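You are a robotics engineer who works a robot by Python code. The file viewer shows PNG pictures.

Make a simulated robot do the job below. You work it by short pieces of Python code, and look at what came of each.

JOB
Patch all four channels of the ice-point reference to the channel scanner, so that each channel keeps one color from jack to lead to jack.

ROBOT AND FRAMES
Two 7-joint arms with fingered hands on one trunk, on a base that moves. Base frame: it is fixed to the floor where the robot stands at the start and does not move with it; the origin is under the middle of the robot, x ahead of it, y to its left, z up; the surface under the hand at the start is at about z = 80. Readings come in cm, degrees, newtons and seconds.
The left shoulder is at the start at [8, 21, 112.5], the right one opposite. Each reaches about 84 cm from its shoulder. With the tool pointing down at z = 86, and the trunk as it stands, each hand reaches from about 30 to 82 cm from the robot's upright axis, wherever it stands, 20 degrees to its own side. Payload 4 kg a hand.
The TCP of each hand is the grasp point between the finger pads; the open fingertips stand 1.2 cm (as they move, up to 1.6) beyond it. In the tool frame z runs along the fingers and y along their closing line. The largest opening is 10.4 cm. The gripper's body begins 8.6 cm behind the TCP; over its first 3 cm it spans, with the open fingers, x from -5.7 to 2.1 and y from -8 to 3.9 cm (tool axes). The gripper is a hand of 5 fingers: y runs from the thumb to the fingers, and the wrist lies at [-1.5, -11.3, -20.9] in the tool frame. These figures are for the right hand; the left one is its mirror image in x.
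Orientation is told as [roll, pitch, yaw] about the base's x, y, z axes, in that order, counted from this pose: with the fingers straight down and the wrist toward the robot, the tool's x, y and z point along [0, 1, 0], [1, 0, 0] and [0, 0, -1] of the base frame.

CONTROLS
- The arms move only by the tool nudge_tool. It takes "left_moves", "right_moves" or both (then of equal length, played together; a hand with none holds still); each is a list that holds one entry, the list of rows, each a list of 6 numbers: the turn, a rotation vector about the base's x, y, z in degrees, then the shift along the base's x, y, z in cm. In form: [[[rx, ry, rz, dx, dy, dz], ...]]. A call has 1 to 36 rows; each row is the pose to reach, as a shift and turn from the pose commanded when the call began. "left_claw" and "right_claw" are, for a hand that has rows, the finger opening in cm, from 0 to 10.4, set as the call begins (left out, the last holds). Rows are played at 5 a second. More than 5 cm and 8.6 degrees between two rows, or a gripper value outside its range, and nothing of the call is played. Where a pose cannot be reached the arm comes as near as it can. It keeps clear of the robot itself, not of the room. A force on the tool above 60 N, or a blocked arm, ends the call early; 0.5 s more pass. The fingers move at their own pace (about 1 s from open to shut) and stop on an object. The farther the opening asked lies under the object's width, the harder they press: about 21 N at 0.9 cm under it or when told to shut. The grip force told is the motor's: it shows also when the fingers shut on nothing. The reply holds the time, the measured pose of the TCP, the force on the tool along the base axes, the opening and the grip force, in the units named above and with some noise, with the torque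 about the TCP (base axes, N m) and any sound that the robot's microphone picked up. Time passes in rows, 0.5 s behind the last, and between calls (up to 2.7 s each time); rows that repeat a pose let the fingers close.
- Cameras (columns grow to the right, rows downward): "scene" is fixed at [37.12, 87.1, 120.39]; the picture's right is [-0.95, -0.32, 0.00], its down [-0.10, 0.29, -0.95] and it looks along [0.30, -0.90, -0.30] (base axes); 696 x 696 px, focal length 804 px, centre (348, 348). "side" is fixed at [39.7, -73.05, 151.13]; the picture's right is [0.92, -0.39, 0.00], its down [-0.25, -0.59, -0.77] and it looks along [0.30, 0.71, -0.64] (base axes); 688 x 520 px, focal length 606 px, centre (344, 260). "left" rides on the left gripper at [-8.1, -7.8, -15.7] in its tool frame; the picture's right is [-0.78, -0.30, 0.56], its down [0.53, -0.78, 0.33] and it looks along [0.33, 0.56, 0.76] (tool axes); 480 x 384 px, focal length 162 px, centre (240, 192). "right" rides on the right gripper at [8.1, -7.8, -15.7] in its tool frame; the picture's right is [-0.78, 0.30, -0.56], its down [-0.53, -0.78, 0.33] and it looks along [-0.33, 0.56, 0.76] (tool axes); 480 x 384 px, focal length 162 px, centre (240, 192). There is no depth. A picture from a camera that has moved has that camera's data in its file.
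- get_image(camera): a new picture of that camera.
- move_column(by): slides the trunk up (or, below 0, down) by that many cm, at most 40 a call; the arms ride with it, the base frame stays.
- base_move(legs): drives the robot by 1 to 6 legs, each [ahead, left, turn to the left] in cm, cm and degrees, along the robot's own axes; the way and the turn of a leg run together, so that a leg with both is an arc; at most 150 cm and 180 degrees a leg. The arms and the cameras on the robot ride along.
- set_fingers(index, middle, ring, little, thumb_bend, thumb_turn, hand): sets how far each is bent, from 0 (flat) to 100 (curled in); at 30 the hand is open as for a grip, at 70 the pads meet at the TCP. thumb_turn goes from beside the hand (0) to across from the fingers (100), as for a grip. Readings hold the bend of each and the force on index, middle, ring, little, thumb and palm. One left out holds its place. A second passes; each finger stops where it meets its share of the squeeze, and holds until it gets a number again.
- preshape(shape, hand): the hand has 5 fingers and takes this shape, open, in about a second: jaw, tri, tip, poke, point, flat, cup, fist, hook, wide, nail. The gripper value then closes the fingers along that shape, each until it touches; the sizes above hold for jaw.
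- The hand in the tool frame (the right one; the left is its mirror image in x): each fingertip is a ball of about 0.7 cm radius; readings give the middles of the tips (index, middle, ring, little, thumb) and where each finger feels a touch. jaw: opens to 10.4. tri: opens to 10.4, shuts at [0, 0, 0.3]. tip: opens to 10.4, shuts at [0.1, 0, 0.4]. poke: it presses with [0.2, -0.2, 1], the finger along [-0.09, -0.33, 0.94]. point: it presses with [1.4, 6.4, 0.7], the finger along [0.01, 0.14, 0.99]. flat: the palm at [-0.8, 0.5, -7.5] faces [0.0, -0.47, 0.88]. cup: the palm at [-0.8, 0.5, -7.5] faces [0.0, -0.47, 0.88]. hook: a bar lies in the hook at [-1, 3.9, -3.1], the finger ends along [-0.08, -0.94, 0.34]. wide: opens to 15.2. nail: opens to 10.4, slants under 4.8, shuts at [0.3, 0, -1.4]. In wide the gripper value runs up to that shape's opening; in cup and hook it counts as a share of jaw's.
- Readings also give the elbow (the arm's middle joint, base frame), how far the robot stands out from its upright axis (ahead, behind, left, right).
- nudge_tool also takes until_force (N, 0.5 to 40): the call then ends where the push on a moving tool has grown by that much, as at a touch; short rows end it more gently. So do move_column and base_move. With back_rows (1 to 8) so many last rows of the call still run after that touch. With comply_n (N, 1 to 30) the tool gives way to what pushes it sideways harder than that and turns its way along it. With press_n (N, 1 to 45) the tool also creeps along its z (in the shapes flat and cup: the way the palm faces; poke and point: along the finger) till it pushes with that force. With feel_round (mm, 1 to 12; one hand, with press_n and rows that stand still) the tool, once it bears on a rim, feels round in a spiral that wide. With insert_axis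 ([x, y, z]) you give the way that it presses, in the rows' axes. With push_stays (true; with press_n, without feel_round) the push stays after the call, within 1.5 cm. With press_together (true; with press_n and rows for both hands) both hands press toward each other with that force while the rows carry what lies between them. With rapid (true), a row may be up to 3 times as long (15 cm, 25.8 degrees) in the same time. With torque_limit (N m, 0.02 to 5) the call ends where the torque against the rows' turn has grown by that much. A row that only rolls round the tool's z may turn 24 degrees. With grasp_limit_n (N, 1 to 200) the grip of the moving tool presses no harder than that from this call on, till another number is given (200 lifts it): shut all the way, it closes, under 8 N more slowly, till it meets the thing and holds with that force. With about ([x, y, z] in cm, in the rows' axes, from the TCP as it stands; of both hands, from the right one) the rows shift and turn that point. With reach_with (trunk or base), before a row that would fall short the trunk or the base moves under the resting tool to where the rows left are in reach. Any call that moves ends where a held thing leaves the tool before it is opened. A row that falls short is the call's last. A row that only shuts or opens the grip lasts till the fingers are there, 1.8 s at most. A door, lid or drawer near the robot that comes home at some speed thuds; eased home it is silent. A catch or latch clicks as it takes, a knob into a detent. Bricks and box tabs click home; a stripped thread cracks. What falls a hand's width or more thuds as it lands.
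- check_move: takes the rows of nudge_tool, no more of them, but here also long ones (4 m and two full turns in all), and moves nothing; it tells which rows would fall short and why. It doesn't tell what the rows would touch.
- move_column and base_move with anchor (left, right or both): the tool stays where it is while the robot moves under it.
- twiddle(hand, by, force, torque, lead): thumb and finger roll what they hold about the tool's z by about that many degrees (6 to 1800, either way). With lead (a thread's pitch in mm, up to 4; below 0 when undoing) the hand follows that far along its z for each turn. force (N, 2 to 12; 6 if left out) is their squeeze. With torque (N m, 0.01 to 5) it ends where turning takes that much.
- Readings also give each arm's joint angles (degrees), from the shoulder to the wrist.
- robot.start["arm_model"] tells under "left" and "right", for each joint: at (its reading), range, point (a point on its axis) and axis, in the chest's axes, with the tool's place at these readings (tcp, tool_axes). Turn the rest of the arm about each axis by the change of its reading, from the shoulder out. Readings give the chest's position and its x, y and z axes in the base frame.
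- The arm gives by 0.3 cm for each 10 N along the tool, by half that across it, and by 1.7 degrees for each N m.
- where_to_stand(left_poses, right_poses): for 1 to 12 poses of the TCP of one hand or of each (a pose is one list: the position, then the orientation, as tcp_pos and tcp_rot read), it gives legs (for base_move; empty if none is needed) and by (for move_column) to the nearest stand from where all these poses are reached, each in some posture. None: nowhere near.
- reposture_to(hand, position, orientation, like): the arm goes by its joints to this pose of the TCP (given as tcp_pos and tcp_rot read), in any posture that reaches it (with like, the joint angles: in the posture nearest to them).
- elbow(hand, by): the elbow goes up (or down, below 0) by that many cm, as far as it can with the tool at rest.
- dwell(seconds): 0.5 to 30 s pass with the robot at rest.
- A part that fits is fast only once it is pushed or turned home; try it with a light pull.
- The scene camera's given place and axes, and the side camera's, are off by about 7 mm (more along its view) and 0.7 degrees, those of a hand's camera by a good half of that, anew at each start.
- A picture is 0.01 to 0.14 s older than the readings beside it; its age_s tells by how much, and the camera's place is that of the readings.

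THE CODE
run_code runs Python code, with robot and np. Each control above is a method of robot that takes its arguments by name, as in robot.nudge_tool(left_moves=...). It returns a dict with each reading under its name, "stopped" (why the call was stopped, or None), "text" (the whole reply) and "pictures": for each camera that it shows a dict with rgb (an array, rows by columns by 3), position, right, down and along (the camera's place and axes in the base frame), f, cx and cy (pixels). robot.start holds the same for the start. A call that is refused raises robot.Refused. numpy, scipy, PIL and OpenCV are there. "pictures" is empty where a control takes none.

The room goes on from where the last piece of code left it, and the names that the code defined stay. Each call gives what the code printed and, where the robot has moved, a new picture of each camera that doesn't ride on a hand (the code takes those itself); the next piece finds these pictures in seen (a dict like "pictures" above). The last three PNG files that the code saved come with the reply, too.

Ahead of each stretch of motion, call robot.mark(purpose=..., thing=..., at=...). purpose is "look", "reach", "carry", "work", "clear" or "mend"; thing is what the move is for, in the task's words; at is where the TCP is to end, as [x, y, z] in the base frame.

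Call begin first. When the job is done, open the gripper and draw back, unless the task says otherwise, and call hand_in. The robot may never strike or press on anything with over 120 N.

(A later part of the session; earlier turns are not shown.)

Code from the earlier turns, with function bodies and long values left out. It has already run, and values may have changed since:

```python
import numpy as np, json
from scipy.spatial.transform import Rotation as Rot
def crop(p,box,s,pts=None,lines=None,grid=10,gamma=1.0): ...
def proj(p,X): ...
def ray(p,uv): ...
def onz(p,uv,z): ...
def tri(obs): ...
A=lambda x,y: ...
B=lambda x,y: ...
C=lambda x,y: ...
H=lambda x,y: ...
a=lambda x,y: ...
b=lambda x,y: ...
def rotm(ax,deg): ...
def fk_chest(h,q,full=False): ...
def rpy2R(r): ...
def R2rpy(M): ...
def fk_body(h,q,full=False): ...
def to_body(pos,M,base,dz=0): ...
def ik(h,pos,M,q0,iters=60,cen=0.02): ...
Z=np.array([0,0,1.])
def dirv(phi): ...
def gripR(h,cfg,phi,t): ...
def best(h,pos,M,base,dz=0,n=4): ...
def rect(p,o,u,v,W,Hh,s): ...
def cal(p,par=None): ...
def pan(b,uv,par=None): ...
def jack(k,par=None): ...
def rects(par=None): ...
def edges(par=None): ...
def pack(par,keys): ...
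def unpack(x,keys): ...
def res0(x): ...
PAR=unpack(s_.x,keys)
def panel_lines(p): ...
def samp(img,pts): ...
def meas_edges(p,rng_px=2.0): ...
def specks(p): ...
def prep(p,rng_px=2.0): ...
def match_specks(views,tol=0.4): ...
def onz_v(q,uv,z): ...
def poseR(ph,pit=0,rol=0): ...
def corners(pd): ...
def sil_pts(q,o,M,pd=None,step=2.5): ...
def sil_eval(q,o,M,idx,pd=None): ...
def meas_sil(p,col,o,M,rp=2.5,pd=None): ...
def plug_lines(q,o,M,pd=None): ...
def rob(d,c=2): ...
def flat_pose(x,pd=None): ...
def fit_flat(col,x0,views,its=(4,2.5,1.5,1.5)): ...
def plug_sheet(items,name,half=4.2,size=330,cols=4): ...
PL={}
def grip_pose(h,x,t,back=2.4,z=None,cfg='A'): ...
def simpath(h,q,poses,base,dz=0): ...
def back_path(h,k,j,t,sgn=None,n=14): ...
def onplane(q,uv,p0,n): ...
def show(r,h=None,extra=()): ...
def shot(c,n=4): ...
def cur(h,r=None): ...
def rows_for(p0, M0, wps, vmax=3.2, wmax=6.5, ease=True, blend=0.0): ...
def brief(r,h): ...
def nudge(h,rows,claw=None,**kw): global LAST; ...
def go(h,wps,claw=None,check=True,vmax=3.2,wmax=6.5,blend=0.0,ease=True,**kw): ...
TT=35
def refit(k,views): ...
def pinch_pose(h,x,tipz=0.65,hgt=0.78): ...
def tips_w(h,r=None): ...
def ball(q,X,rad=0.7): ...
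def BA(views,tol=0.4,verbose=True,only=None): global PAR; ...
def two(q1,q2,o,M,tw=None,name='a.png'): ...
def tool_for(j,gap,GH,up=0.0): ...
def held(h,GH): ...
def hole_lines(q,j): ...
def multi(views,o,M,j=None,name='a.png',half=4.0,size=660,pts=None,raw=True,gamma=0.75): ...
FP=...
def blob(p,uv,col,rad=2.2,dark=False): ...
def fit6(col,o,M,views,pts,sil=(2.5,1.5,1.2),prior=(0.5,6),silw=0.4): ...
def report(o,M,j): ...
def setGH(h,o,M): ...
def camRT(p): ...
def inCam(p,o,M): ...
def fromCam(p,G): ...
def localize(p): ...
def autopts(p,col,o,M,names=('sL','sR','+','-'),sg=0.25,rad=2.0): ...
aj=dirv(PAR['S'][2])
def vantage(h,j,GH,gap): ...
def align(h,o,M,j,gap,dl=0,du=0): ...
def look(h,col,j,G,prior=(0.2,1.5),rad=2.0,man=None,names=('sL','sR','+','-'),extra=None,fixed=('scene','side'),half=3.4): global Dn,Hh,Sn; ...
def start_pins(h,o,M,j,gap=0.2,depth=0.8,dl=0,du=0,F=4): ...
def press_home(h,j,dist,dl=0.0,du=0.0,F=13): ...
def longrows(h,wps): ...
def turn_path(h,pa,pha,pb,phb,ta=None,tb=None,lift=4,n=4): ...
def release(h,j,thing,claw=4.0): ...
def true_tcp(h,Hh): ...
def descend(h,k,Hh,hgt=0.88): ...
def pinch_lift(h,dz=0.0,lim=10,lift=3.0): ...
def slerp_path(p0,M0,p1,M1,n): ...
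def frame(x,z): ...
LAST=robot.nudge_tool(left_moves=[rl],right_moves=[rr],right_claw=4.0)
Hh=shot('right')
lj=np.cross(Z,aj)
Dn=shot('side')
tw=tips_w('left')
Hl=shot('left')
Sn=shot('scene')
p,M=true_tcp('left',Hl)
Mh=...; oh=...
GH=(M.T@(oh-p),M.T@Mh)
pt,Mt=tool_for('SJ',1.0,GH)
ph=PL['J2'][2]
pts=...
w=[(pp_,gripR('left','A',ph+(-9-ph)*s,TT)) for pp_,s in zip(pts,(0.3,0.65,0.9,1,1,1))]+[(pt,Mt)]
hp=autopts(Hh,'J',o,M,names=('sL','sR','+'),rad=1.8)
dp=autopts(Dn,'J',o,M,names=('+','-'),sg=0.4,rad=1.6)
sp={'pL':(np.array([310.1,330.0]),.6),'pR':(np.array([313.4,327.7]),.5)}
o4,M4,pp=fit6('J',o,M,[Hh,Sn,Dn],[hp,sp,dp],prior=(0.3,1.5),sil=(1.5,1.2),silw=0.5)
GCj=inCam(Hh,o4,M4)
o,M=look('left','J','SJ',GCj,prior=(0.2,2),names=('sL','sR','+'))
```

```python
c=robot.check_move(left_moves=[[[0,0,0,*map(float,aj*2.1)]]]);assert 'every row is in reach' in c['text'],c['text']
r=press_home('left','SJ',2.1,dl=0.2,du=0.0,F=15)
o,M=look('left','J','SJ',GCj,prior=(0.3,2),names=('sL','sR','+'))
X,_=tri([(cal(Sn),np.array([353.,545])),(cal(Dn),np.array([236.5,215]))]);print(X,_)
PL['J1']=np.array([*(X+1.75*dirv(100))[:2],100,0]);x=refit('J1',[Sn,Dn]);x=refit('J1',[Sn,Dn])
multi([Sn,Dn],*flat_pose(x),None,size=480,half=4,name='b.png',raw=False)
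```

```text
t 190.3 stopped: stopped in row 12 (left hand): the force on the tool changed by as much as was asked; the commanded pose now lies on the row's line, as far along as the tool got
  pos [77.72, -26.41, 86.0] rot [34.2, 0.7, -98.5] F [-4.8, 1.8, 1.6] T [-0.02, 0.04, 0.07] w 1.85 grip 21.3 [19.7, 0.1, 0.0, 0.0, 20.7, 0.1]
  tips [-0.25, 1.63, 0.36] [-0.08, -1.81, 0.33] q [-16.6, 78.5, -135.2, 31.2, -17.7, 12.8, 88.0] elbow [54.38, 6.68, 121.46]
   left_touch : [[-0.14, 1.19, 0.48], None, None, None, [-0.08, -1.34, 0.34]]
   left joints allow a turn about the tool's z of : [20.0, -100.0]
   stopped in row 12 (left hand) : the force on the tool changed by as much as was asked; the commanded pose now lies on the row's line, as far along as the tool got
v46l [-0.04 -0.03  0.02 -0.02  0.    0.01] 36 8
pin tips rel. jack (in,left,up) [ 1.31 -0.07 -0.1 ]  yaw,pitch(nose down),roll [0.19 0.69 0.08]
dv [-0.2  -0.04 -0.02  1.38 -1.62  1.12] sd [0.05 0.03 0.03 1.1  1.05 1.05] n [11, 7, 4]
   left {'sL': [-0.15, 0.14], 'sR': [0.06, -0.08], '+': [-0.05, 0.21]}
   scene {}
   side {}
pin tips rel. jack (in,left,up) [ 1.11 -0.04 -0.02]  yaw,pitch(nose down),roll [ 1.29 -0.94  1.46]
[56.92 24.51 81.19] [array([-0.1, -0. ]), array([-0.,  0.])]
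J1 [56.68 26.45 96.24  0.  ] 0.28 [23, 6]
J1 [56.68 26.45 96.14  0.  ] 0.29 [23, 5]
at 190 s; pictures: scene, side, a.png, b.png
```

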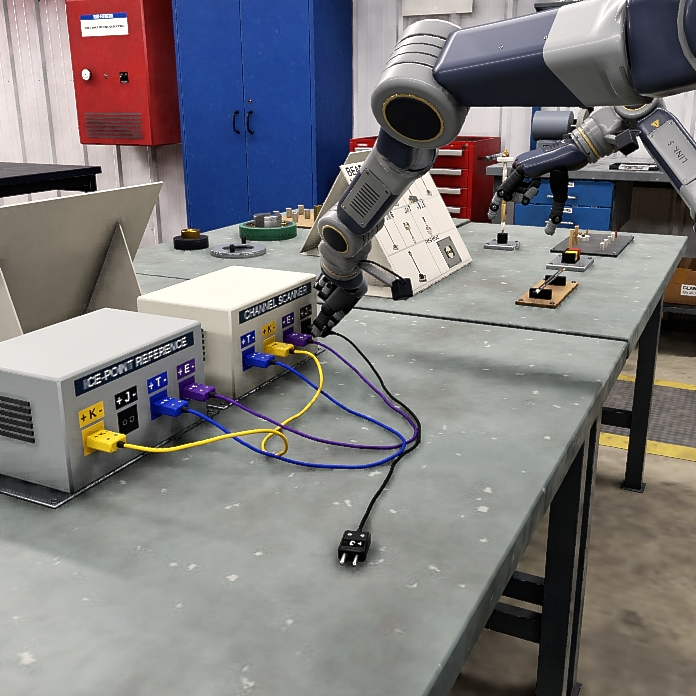

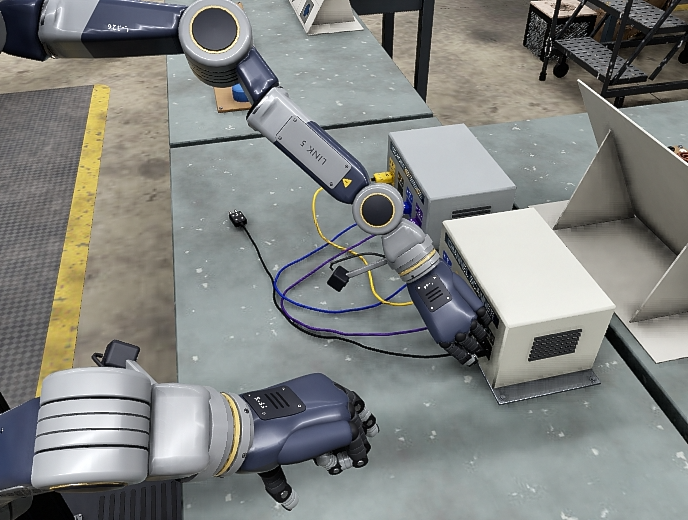

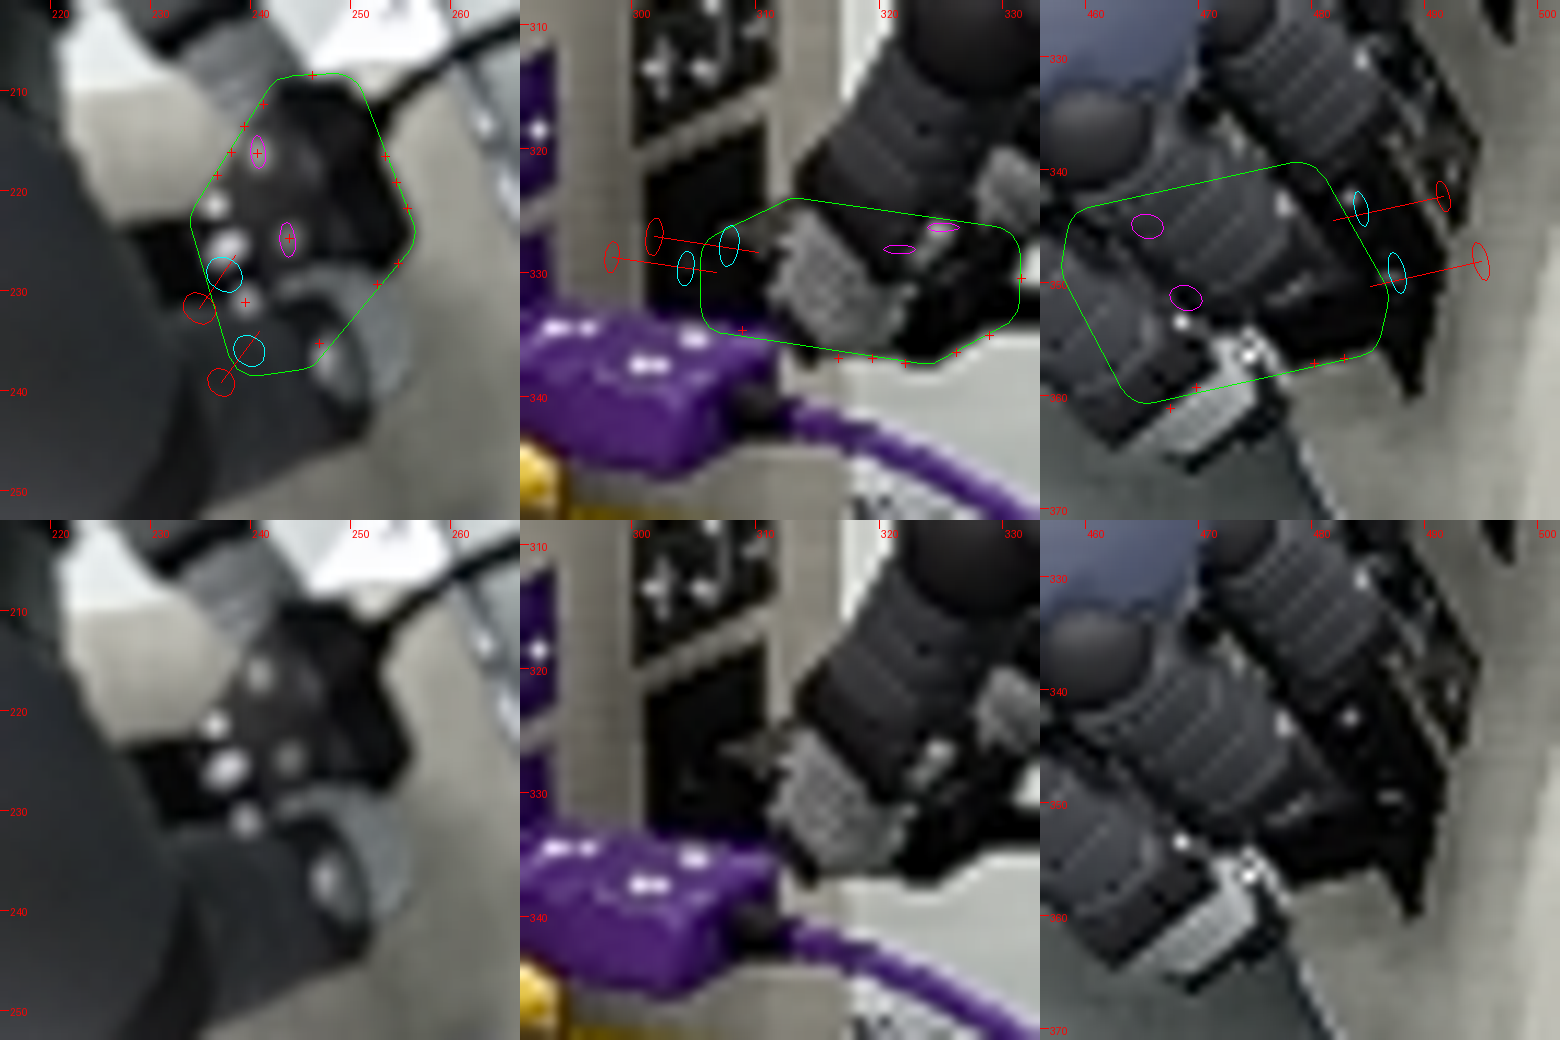

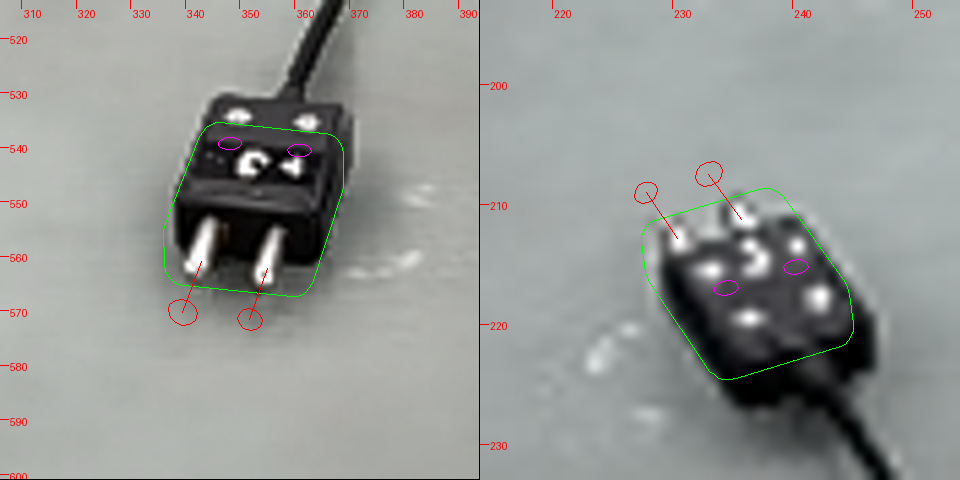

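```python
rows=[[0,0,0,*map(float,aj*d+lj*min(0.16,d*0.6)+Z*min(0.05,d*0.2))] for d in np.arange(0.15,1.66,0.15)]
r=nudge('left',rows,until_force=20)
o,M=look('left','J','SJ',GCj,prior=(0.4,2),names=('sL','sR','+'),rad=2.5)
q=cal(Sn);sR=onz(q,blob(Sn,(349.5,534),'J',3),81.33);sL=onz(q,blob(Sn,(362.3,535),'J',3),81.33);print(sL,sR)
ph=np.degrees(np.arctan2(*(sL-sR)[[1,0]]))%360-90
PL['J1']=np.array([*((sL+sR)/2+2.6*dirv(ph))[:2],ph,0]);print(PL['J1']);x=refit('J1',[Sn,Dn])
multi([Sn,Dn],*flat_pose(x),None,size=480,half=4,name='b.png',raw=False)
```

```text
t 192.8 stopped: None
  pos [78.35, -26.44, 86.05] rot [33.7, 0.6, -99.0] F [-19.4, 6.6, 4.8] T [0.04, 0.12, -0.03] w 1.93 grip 21.0 [20.1, 0.1, 0.0, 0.0, 23.5, 0.0]
  tips [-0.24, 1.43, 0.43] [-0.31, -1.92, 0.31] q [-17.2, 75.8, -129.4, 25.3, -21.6, 17.3, 86.2] elbow [54.03, 6.63, 119.93]
   left_touch : [[-0.29, 1.05, 0.36], None, None, None, [-0.37, -1.42, 0.29]]
   left joints allow a turn about the tool's z of : [10.0, -100.0]
   heard : snap
v47l [-0.04 -0.02  0.06 -0.    0.01  0.02] 31 9
pin tips rel. jack (in,left,up) [ 1.95 -0.09 -0.06]  yaw,pitch(nose down),roll [-0.43  1.05 -0.08]
dv [-0.45  0.09 -0.03  1.56 -0.26 -0.55] sd [0.06 0.03 0.03 1.33 1.17 1.41] n [10, 6, 2]
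   left {'+': [-0.04, 0.21]}
   scene {}
   side {}
pin tips rel. jack (in,left,up) [ 1.5  -0.04 -0.06]  yaw,pitch(nose down),roll [-0.99  0.8   1.47]
[56.45 22.91 81.33] [57.66 23.04 81.33]
[56.79 25.56 95.98  0.  ]
J1 [56.79 25.51 96.03  0.01] 0.17 [22, 9]
at 193 s; pictures: scene, side, a.png, b.png
```

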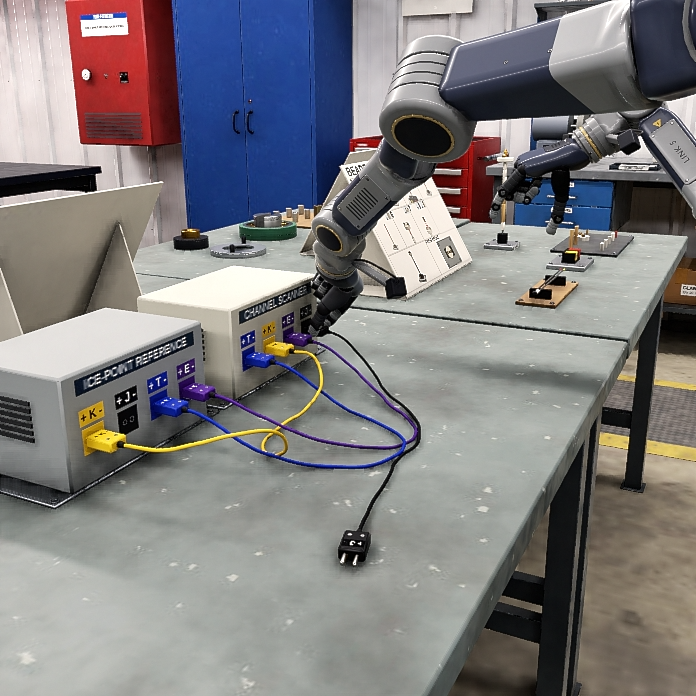

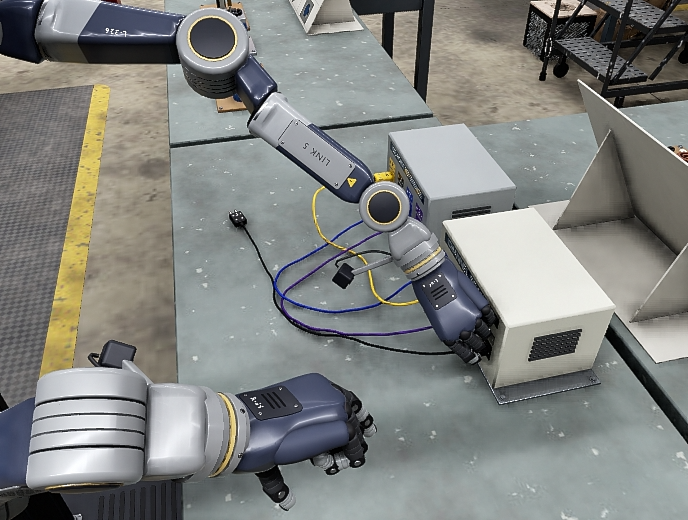

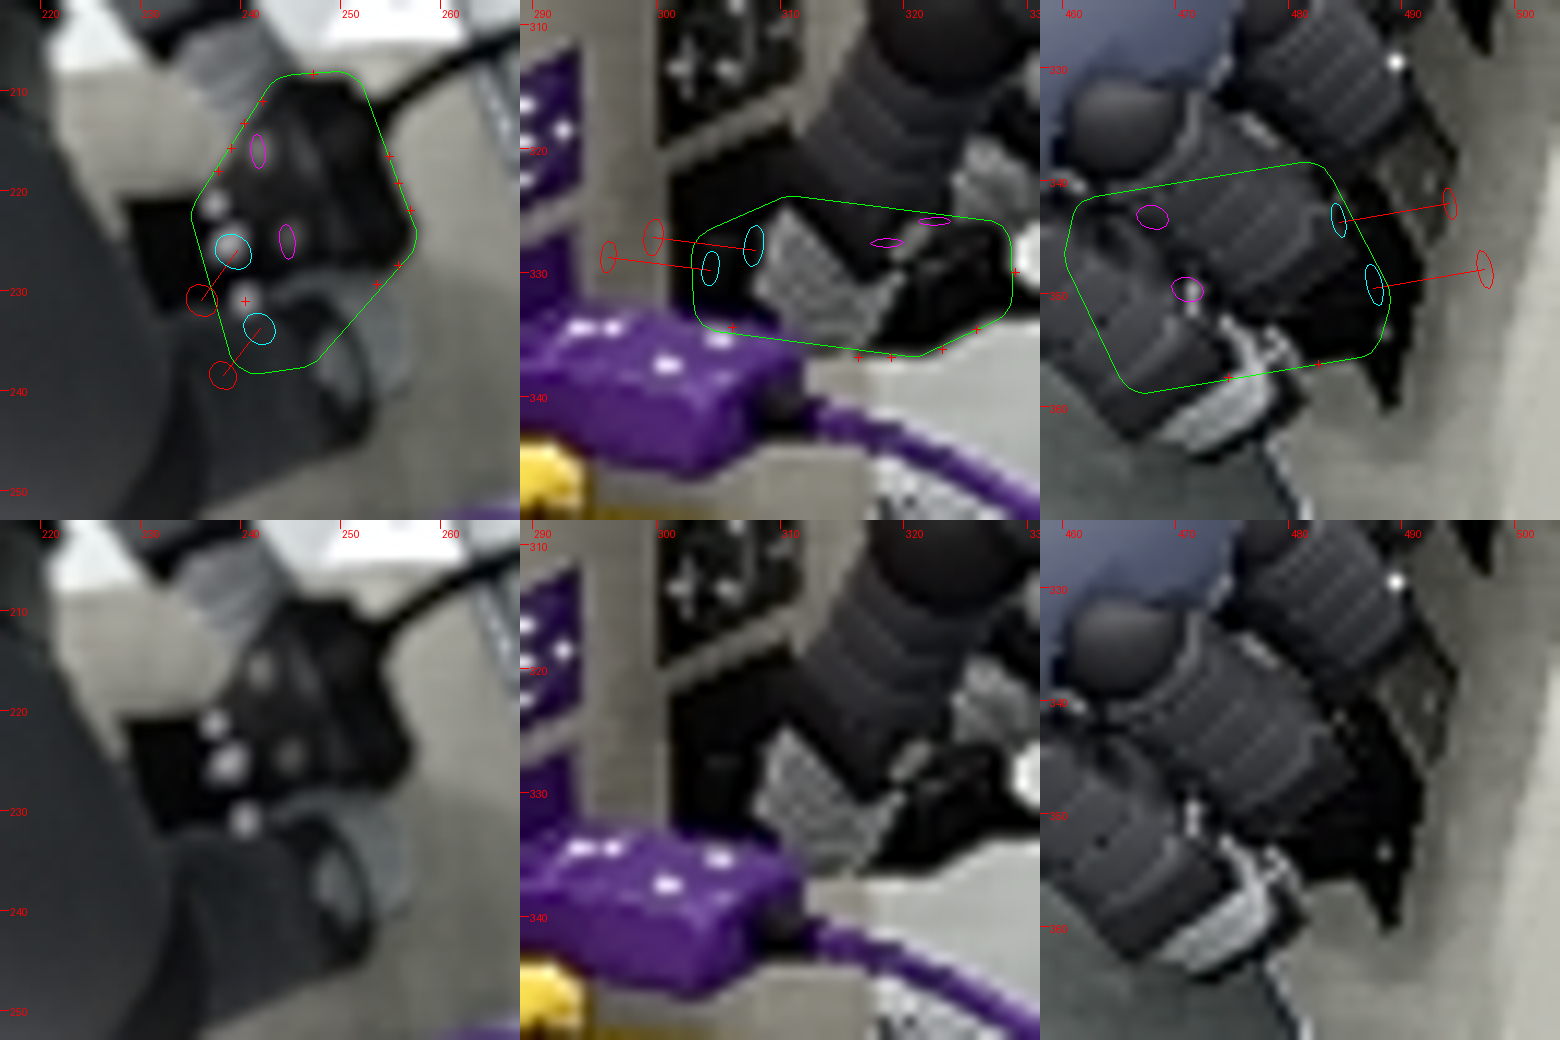

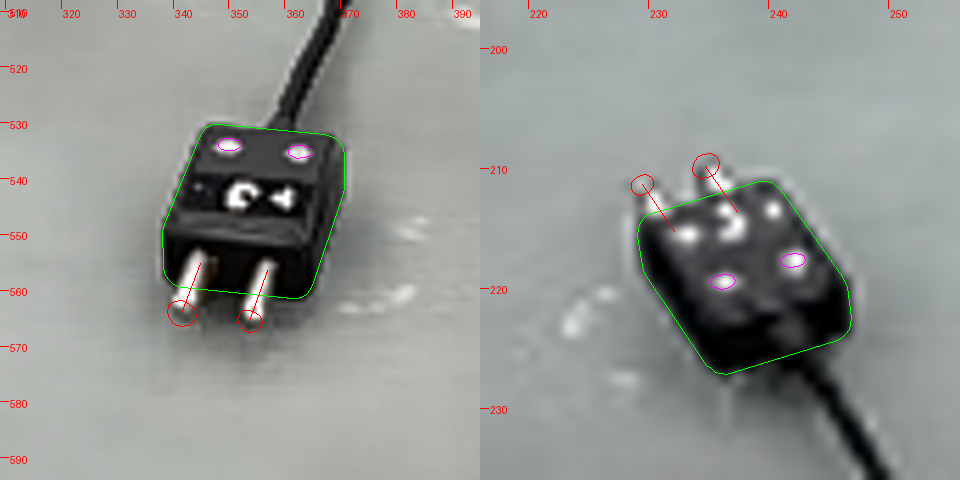

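```python
r=nudge('left',[[0,0,0,*map(float,-aj*d)] for d in(0.4,0.8,1.2)])
release('left','SJ','black plug in the scanner',claw=3.7)
p0,M0=cur('left');p,M=pinch_pose('left',PL['J1'],0.35,0.9)
robot.mark(purpose='reach',thing='second black lead plug',at=[float(v) for v in p])
w=turn_path('left',p0,-9,p+Z*5.5,PL['J1'][2],lift=3.5,n=5)+[(p+Z*2.5,M)]
r=go('left',w,claw=4.0,blend=0.6)
Hl=shot('left');Sn=shot('scene');Dn=shot('side');localize(Hl)
x=refit('J1',[Hl,Sn,Dn])
tw=tips_w('left');q=cal(Hl)
crop(q,(160,130,400,330),5,lines=plug_lines(q,*flat_pose(x))+[ball(q,tw[0]),ball(q,tw[4])],gamma=0.8).save('b.png')
crop(Dn,(220,150,520,400),4.5).save('c.png')
```

```text
t 193.6 stopped: None
  pos [77.99, -26.32, 86.1] rot [34.3, 0.4, -98.7] F [-4.8, -1.3, 1.6] T [-0.03, 0.02, 0.01] w 1.9 grip 21.2 [20.9, 0.0, 0.0, 0.1, 19.7, 0.1]
  tips [-0.24, 1.43, 0.43] [-0.07, -1.77, 0.31] q [-15.8, 77.5, -131.6, 30.4, -22.0, 13.5, 88.3] elbow [54.46, 7.12, 120.93]
   left_touch : [[-0.3, 1.24, 0.4], None, None, None, [-0.06, -1.41, 0.31]]
   left joints allow a turn about the tool's z of : [20.0, -100.0]
t 195.3 stopped: None
  pos [76.05, -25.81, 89.23] rot [34.4, 0.3, -98.4] F [0.2, 1.0, -0.1] T [-0.01, 0.01, 0.01] w 3.93 grip 0.0 [0.0, 0.1, 0.0, 0.0, 0.0, 0.0]
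  tips [-0.16, 2.58, 0.4] [-0.03, -2.7, 0.29] q [-14.0, 87.1, -140.6, 45.2, -20.4, 6.7, 97.0] elbow [55.13, 7.56, 126.05]
   left joints allow a turn about the tool's z of : [40.0, -120.0]
left hand would fall short: row 6, 7, 8, 9, 10, 11, 12, 13, 14, 15, 16, 17, 18, 19, 20, 21 (row 6: joint 5, 7 at its end (1 is at the shoulder); short by 1.6 cm and 4.0 degrees; another posture of the arm reaches the last pose; with reach_with the robot looks for a place from which the rows are in reach)
left fingertips at the last pose, as now bent (base frame): [[59.5, 23.5, 83.2], [56.8, 21.1, 88.0], [56.4, 21.9, 89.6], [56.3, 22.5, 90.8], [54.3, 23.0, 83.4]]
Traceback (most recent call last):
  File "code71", line 7, in <module>
    r=go('left',w,claw=4.0,blend=0.6)
  File "code16", line 46, in go
    if 'every row is in reach' not in c['text']: print(c['text']);raise Exception('reach')
                                                                  ^^^^^^^^^^^^^^^^^^^^^^^^
Exception: reach
at 195 s; pictures: scene, side
```

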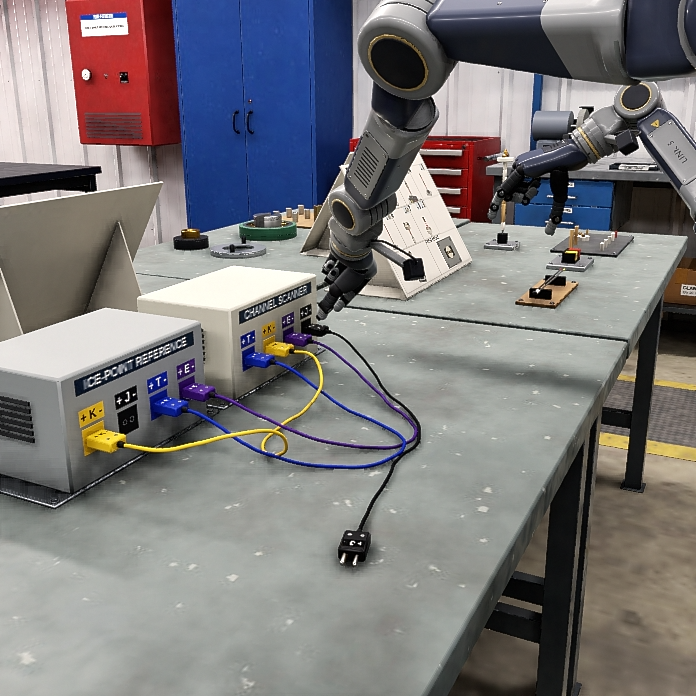

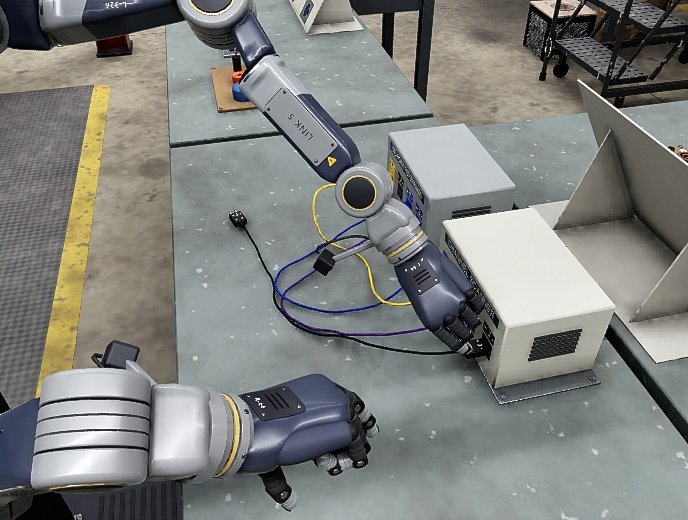

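```python
p0,M0=cur('left');p,M=pinch_pose('left',PL['J1'],0.35,0.9);ph=PL['J1'][2];good=[]
for pw in(0.6,1,1.5,2.2,3):
  for lift in(1,4,8):
    for dx in(0,-6):
      for dt in(0,-12,10):
        w=[]
        for s in np.linspace(0,1,7)[1:]:
            w.append((p0+(p+Z*5.5-p0)*s+(Z*lift+np.array([dx,0,0]))*np.sin(np.pi*s),gripR('left','A',-9+(ph+9)*s**pw,TT+dt*np.sin(np.pi*s))))
        w.append((p+Z*2.5,M));rows=rows_for(p0,M0,w,blend=0.6)
        if len(rows)>36: continue
        c=robot.check_move(left_moves=[rows])
        if 'every row is in reach' in c['text']: good.append((pw,lift,dx,dt,len(rows)))
print(good)
```

```text
[(1, 1, 0, 10, 21), (1, 1, -6, 10, 22), (1, 4, -6, 10, 22), (1.5, 1, 0, 0, 23), (1.5, 1, 0, -12, 23), (1.5, 1, 0, 10, 23), (1.5, 1, -6, 0, 24), (1.5, 1, -6, -12, 24), (1.5, 1, -6, 10, 24), (1.5, 4, 0, 0, 23), (1.5, 4, 0, -12, 23), (1.5, 4, 0, 10, 23), (1.5, 4, -6, 0, 24), (1.5, 4, -6, -12, 24), (1.5, 4, -6, 10, 24), (1.5, 8, 0, 0, 23), (1.5, 8, 0, 10, 23), (1.5, 8, -6, 0, 24), (1.5, 8, -6, -12, 24), (1.5, 8, -6, 10, 24), (2.2, 1, 0, 0, 25), (2.2, 1, 0, -12, 25), (2.2, 1, 0, 10, 25), (2.2, 1, -6, 0, 26), (2.2, 1, -6, -12, 26), (2.2, 1, -6, 10, 26), (2.2, 4, 0, 0, 25), (2.2, 4, 0, -12, 25), (2.2, 4, 0, 10, 25), (2.2, 4, -6, 0, 26), (2.2, 4, -6, -12, 26), (2.2, 4, -6, 10, 26), (2.2, 8, 0, 0, 25), (2.2, 8, 0, 10, 25), (2.2, 8, -6, 0, 26), (2.2, 8, -6, 10, 26), (3, 1, 0, 0, 27), (3, 1, 0, -12, 27), (3, 1, 0, 10, 27), (3, 1, -6, 0, 27), (3, 1, -6, -12, 28), (3, 1, -6, 10, 27), (3, 4, 0, 0, 27), (3, 4, 0, -12, 27), (3, 4, 0, 10, 27), (3, 4, -6, 0, 28), (3, 4, -6, -12, 28), (3, 4, -6, 10, 28), (3, 8, 0, 0, 27), (3, 8, 0, 10, 27), (3, 8, -6, 0, 28), (3, 8, -6, 10, 28)]
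at 195 s; pictures: scene, side
```

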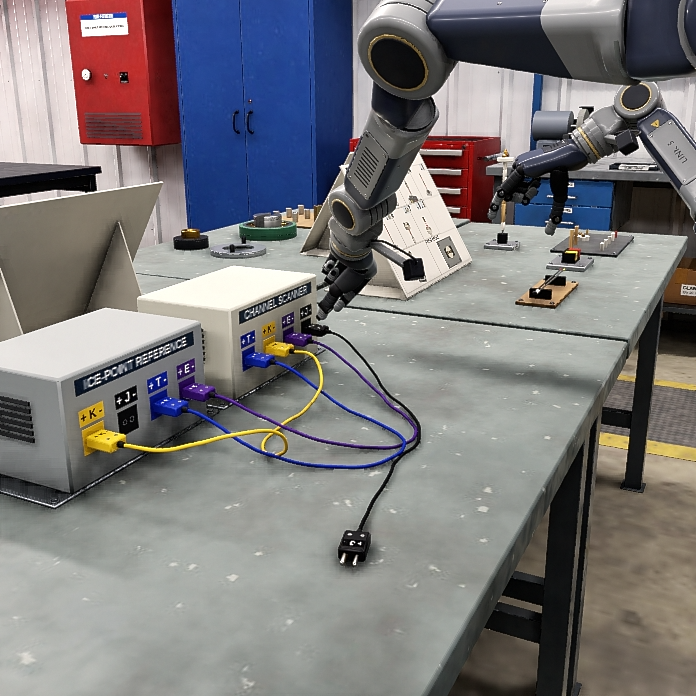

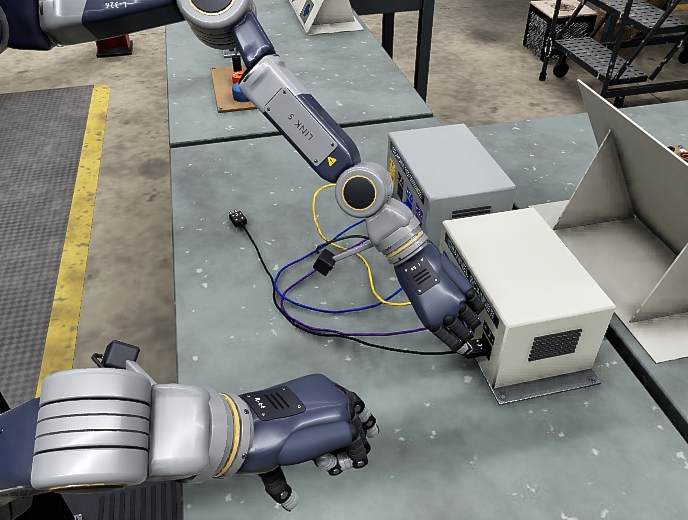

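```python
import inspect
print(PL['J1'],cur('left'))
```

```text
[56.79 25.51 96.03  0.01] (array([ 76.05, -25.81,  89.23]), array([[ 0.82, -0.15,  0.56],
       [-0.12, -0.99, -0.08],
       [ 0.56, -0.01, -0.83]]))
at 195 s; pictures: none, as the robot has not moved
```

```python
p0,M0=cur('left');p,M=pinch_pose('left',PL['J1'],0.35,0.9);ph=PL['J1'][2]
robot.mark(purpose='reach',thing='second black plug',at=[float(v) for v in p])
w=[(p0+(p+Z*5.5-p0)*s+Z*4*np.sin(np.pi*s),gripR('left','A',-9+(ph+9)*s**2.2,TT)) for s in np.linspace(0,1,7)[1:]]+[(p+Z*2.5,M)]
r=go('left',w,claw=4.0,blend=0.6)
Hl=shot('left');Sn=shot('scene');Dn=shot('side');localize(Hl);refit('J1',[Hl,Sn,Dn])
o,Mp=flat_pose(PL['J1'])
```

```text
t 201.4 stopped: None
  pos [56.95, 23.22, 83.59] rot [35.0, 0.3, 5.9] F [-0.1, 0.0, 0.0] T [0.0, 0.03, 0.03] w 4.06 grip 0.2 [0.1, 0.0, 0.0, 0.0, 0.0, 0.1]
  tips [-0.11, 2.67, 0.36] [-0.03, -2.7, 0.29] q [52.7, 65.5, -134.4, 108.6, 11.5, -96.6, 87.2] elbow [46.22, 38.27, 114.72]
   left joints allow a turn about the tool's z of : [70.0, -80.0]
v48l [-0.01  0.05  0.02  0.13  0.01 -0.  ] 22 18
J1 [56.82 25.52 95.69 -0.  ] 0.12 [4, 15, 8]
at 201 s; pictures: scene, side
```

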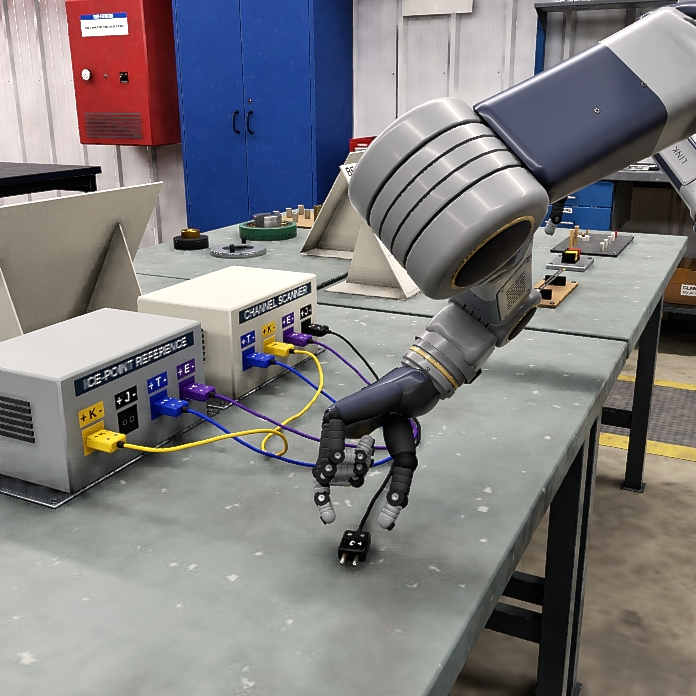

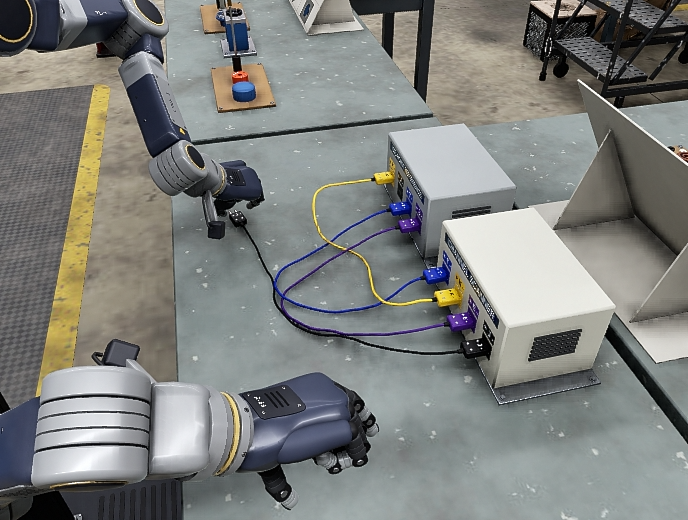

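```python
multi([Hl,Sn,Dn],o,Mp,None,size=500,half=4.5)
```

```text
at 201 s; pictures: a.png
```

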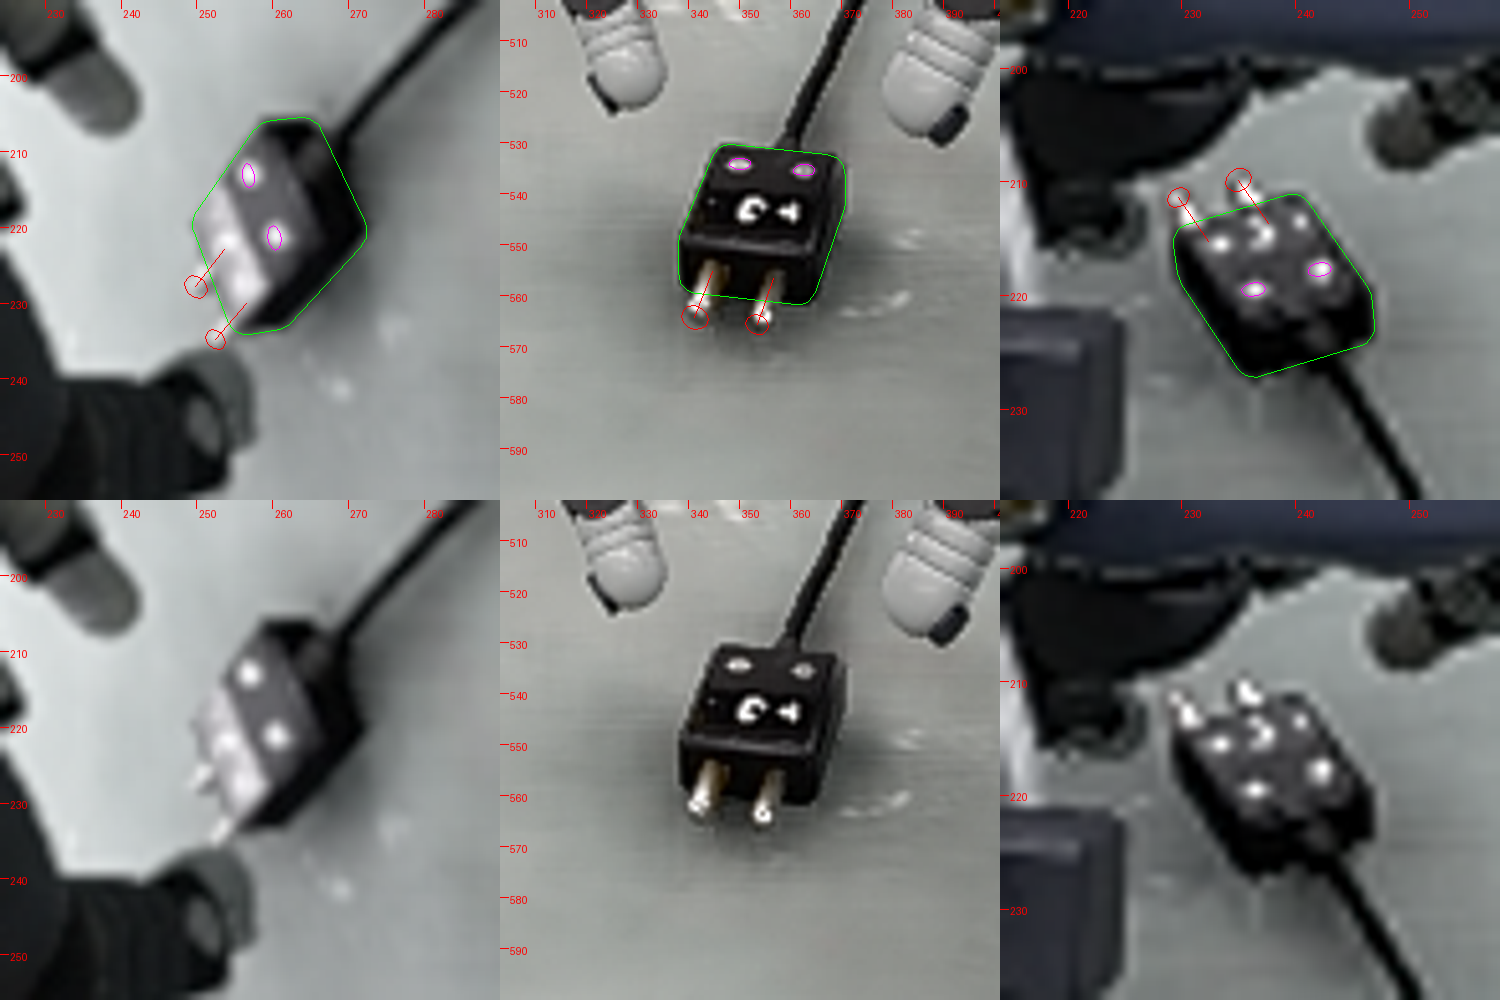

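```python
GH,pk,Mk=descend('left','J1',Hl,hgt=0.89)
pt,Mt=tool_for('IJ',-1.5,GH)
robot.mark(purpose='carry',thing='second black plug',at=[float(v) for v in pt])
try:
    pinch_lift('left',dz=0.05 if LAST['stopped'] else 0,lift=2.5)
except AssertionError:
    print('check grip')
Hl=shot('left');Sn=shot('scene');Dn=shot('side');localize(Hl)
p,M=true_tcp('left',Hl);o0,M0_=p+M@GH[0],M@GH[1]
o,M,pp=fit6('J',o0,M0_,[Hl,Sn,Dn],[autopts(Hl,'J',o0,M0_,names=('sL','sR','+'),rad=2.2),autopts(Sn,'J',o0,M0_,names=('sL','sR'),rad=3),{}],prior=(0.3,4))
print(o-o0,np.degrees(Rot.from_matrix(M@M0_.T).as_rotvec()))
multi([Hl,Sn,Dn],o,M,None,size=500,half=4.0,pts=pp)
```

```text
t 202.7 stopped: None
  pos [57.16, 23.0, 81.17] rot [35.1, 0.3, 5.8] F [0.6, 0.3, 0.4] T [0.06, -0.05, 0.0] w 4.06 grip 0.0 [1.5, 0.0, 0.1, 0.0, 0.4, 0.0]
  tips [-0.11, 2.67, 0.36] [-0.03, -2.7, 0.29] q [51.8, 62.6, -135.9, 104.2, 9.7, -94.5, 88.2] elbow [46.11, 37.43, 112.95]
   left_touch : [[-0.3, 2.84, 1.27], None, None, None, [-0.35, -3.11, 1.21]]
   left joints allow a turn about the tool's z of : [70.0, -30.0]
t 204.9 stopped: None
  pos [57.02, 22.98, 83.69] rot [35.1, 0.3, 5.8] F [0.7, 0.2, -1.2] T [0.0, 0.02, -0.04] w 2.28 grip 4.7 [3.5, 0.0, 0.0, 0.0, 3.7, 0.0]
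  tips [-0.04, 1.84, 0.41] [-0.03, -1.92, 0.26] q [52.2, 65.4, -134.0, 108.4, 11.9, -96.7, 87.2] elbow [46.29, 38.34, 114.66]
   left_touch : [[-0.04, 1.36, 0.4], None, None, None, [-0.04, -1.23, 0.26]]
   left joints allow a turn about the tool's z of : [70.0, -80.0]
check grip
v49l [ 0.07 -0.04 -0.06  0.04 -0.02 -0.04] 24 18
dv [ 0.17  0.02  0.04  1.42 -0.18  0.85] sd [0.02 0.01 0.01 0.86 0.56 0.66] n [10, 24, 5]
   left {'sL': [-0.19, -0.16], 'sR': [-0.07, -0.09], '+': [-0.22, 0.04]}
   scene {'sL': [0.48, -0.12]}
   side {}
[-0.06  0.16  0.05] [0.04 1.43 0.86]
at 205 s; pictures: scene, side, a.png
```

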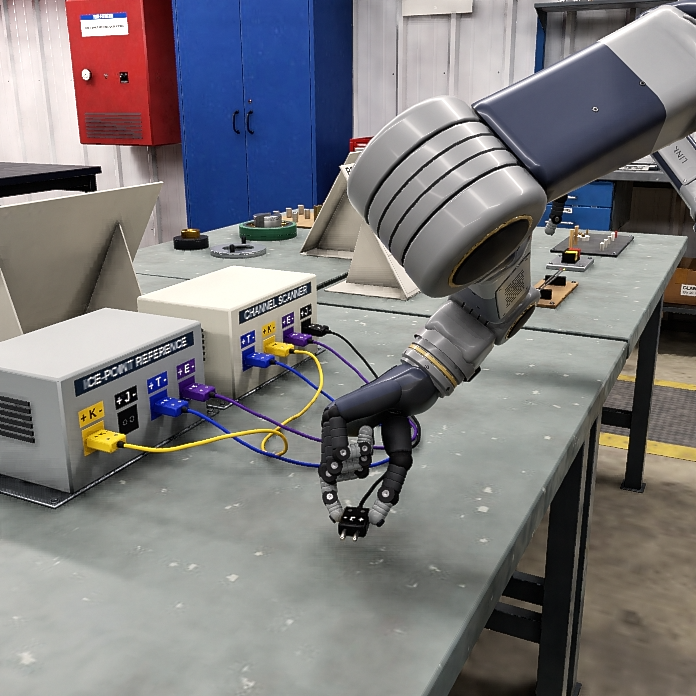

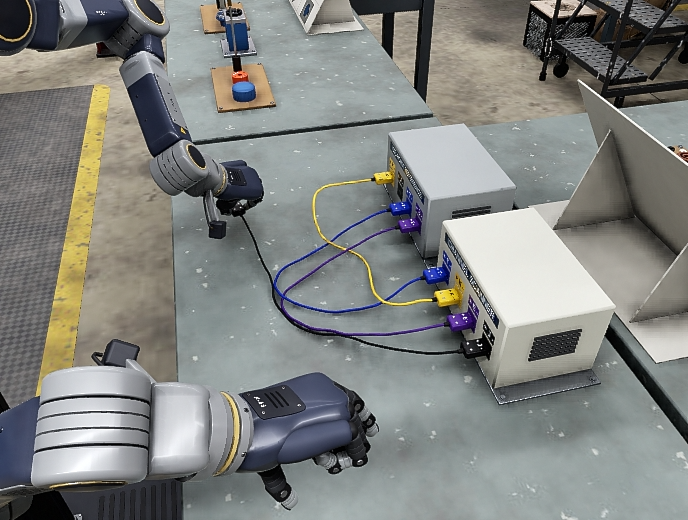

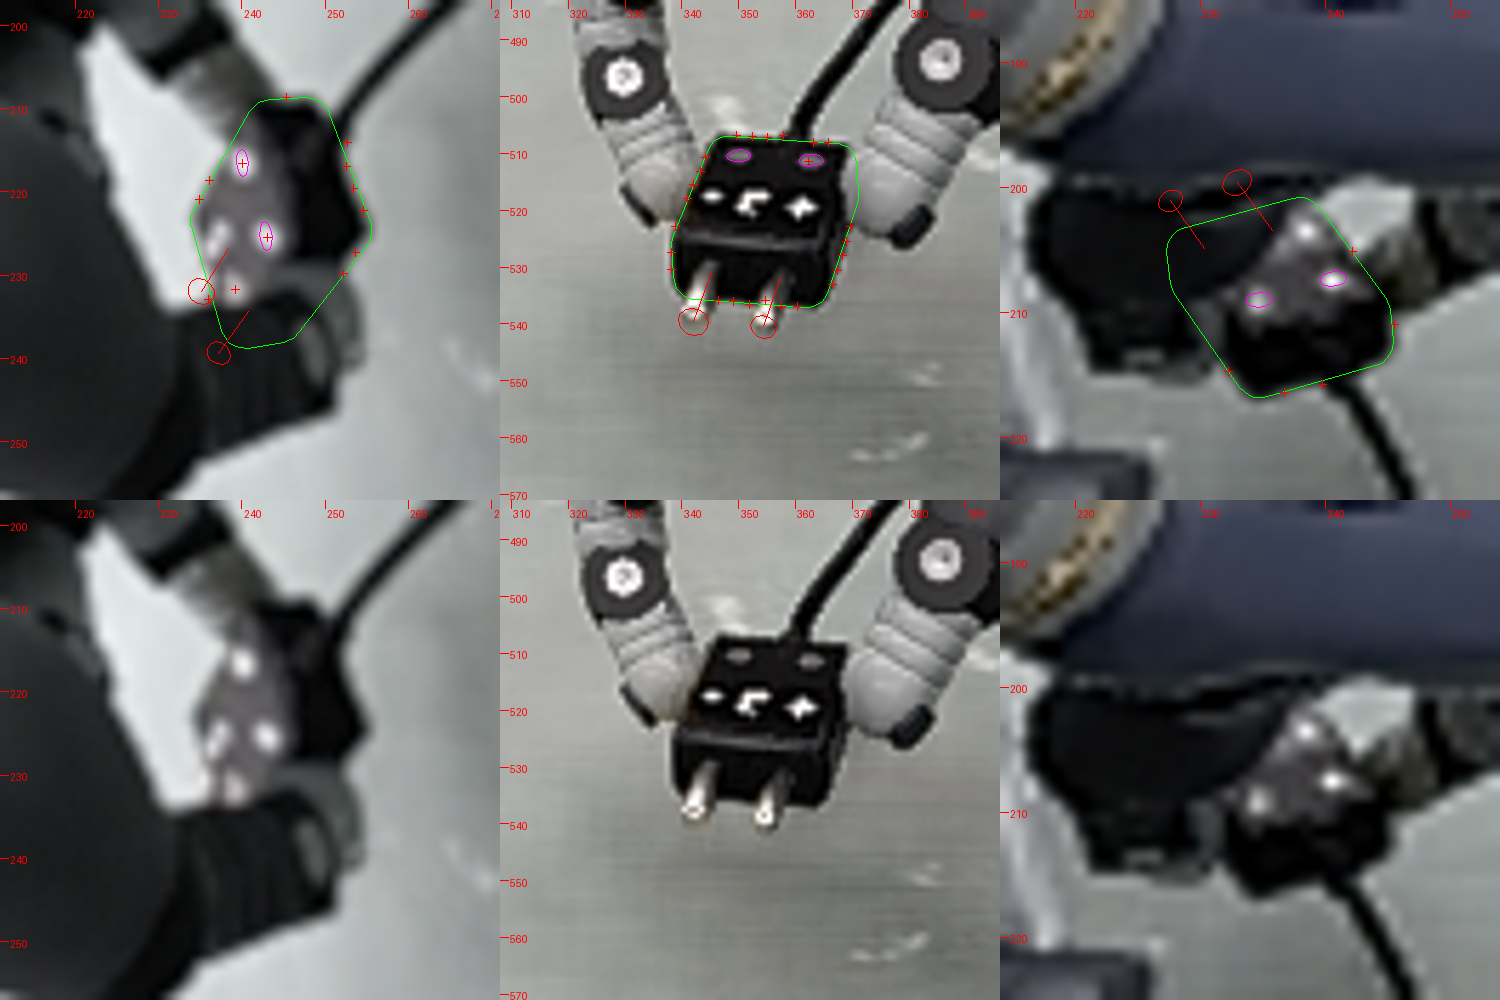

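```python
GCj=inCam(Hl,o,M)
p,Mh=true_tcp('left',Hl);GH=(Mh.T@(o-p),Mh.T@M)
pt,Mt=tool_for('IJ',1.0,GH);print(pt,jack('IK'),jack('IJ'),jack('IT'))
aj=dirv(PAR['I'][2])
w=[(np.array([59.5,21.8,87.2]),gripR('left','A',82,TT)),
   (np.array([64.5,19.5,89.6]),gripR('left','A',52,TT)),
   (np.array([70.5,17.0,89.6]),gripR('left','A',20,TT)),
   (pt-aj*5.5+Z*2.2,gripR('left','A',-3,TT)),
   (pt-aj*2.2+Z*0.4,Mt),(pt,Mt)]
r=go('left',w,vmax=2.2,wmax=6,blend=0.6,until_force=None) if False else go('left',w,vmax=2.2,wmax=6,blend=0.6)
o,M=look('left','J','IJ',GCj,prior=(0.3,3),rad=2.2,names=('sL','sR','+'))
```

```text
[81.93 14.35 86.  ] [87.8  18.94 85.52] [86.95 13.6  85.52] [86.1   8.27 85.52]
t 209.9 stopped: None
  pos [82.05, 14.47, 85.95] rot [34.6, -1.7, -99.7] F [0.5, -0.6, -0.6] T [0.03, -0.02, 0.02] w 2.15 grip 4.0 [3.3, 0.0, 0.0, 0.0, 3.4, 0.0]
  tips [-0.04, 1.84, 0.41] [-0.05, -1.75, 0.31] q [45.9, 76.2, -119.6, 52.2, -18.1, 38.3, 39.3] elbow [49.58, 37.36, 119.65]
   left_touch : [[-0.07, 1.29, 0.33], None, None, None, [0.04, -1.21, 0.32]]
   left joints allow a turn about the tool's z of : [220.0, -290.0]
v50l [ 0.04  0.04  0.01 -0.05  0.03 -0.07] 29 9
pin tips rel. jack (in,left,up) [-0.91 -0.01 -0.2 ]  yaw,pitch(nose down),roll [ 0.1   0.1  -0.34]
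dv [ 0.08 -0.13 -0.05 -2.54 -0.41  1.98] sd [0.06 0.04 0.04 1.16 1.02 1.24] n [6, 3, 3]
   left {'sL': [-0.11, -0.03], 'sR': [0.01, -0.02], '+': [-0.02, 0.04]}
   scene {}
   side {}
pin tips rel. jack (in,left,up) [-0.83 -0.02 -0.23]  yaw,pitch(nose down),roll [ 2.09 -0.25 -2.89]
at 210 s; pictures: scene, side, a.png
```

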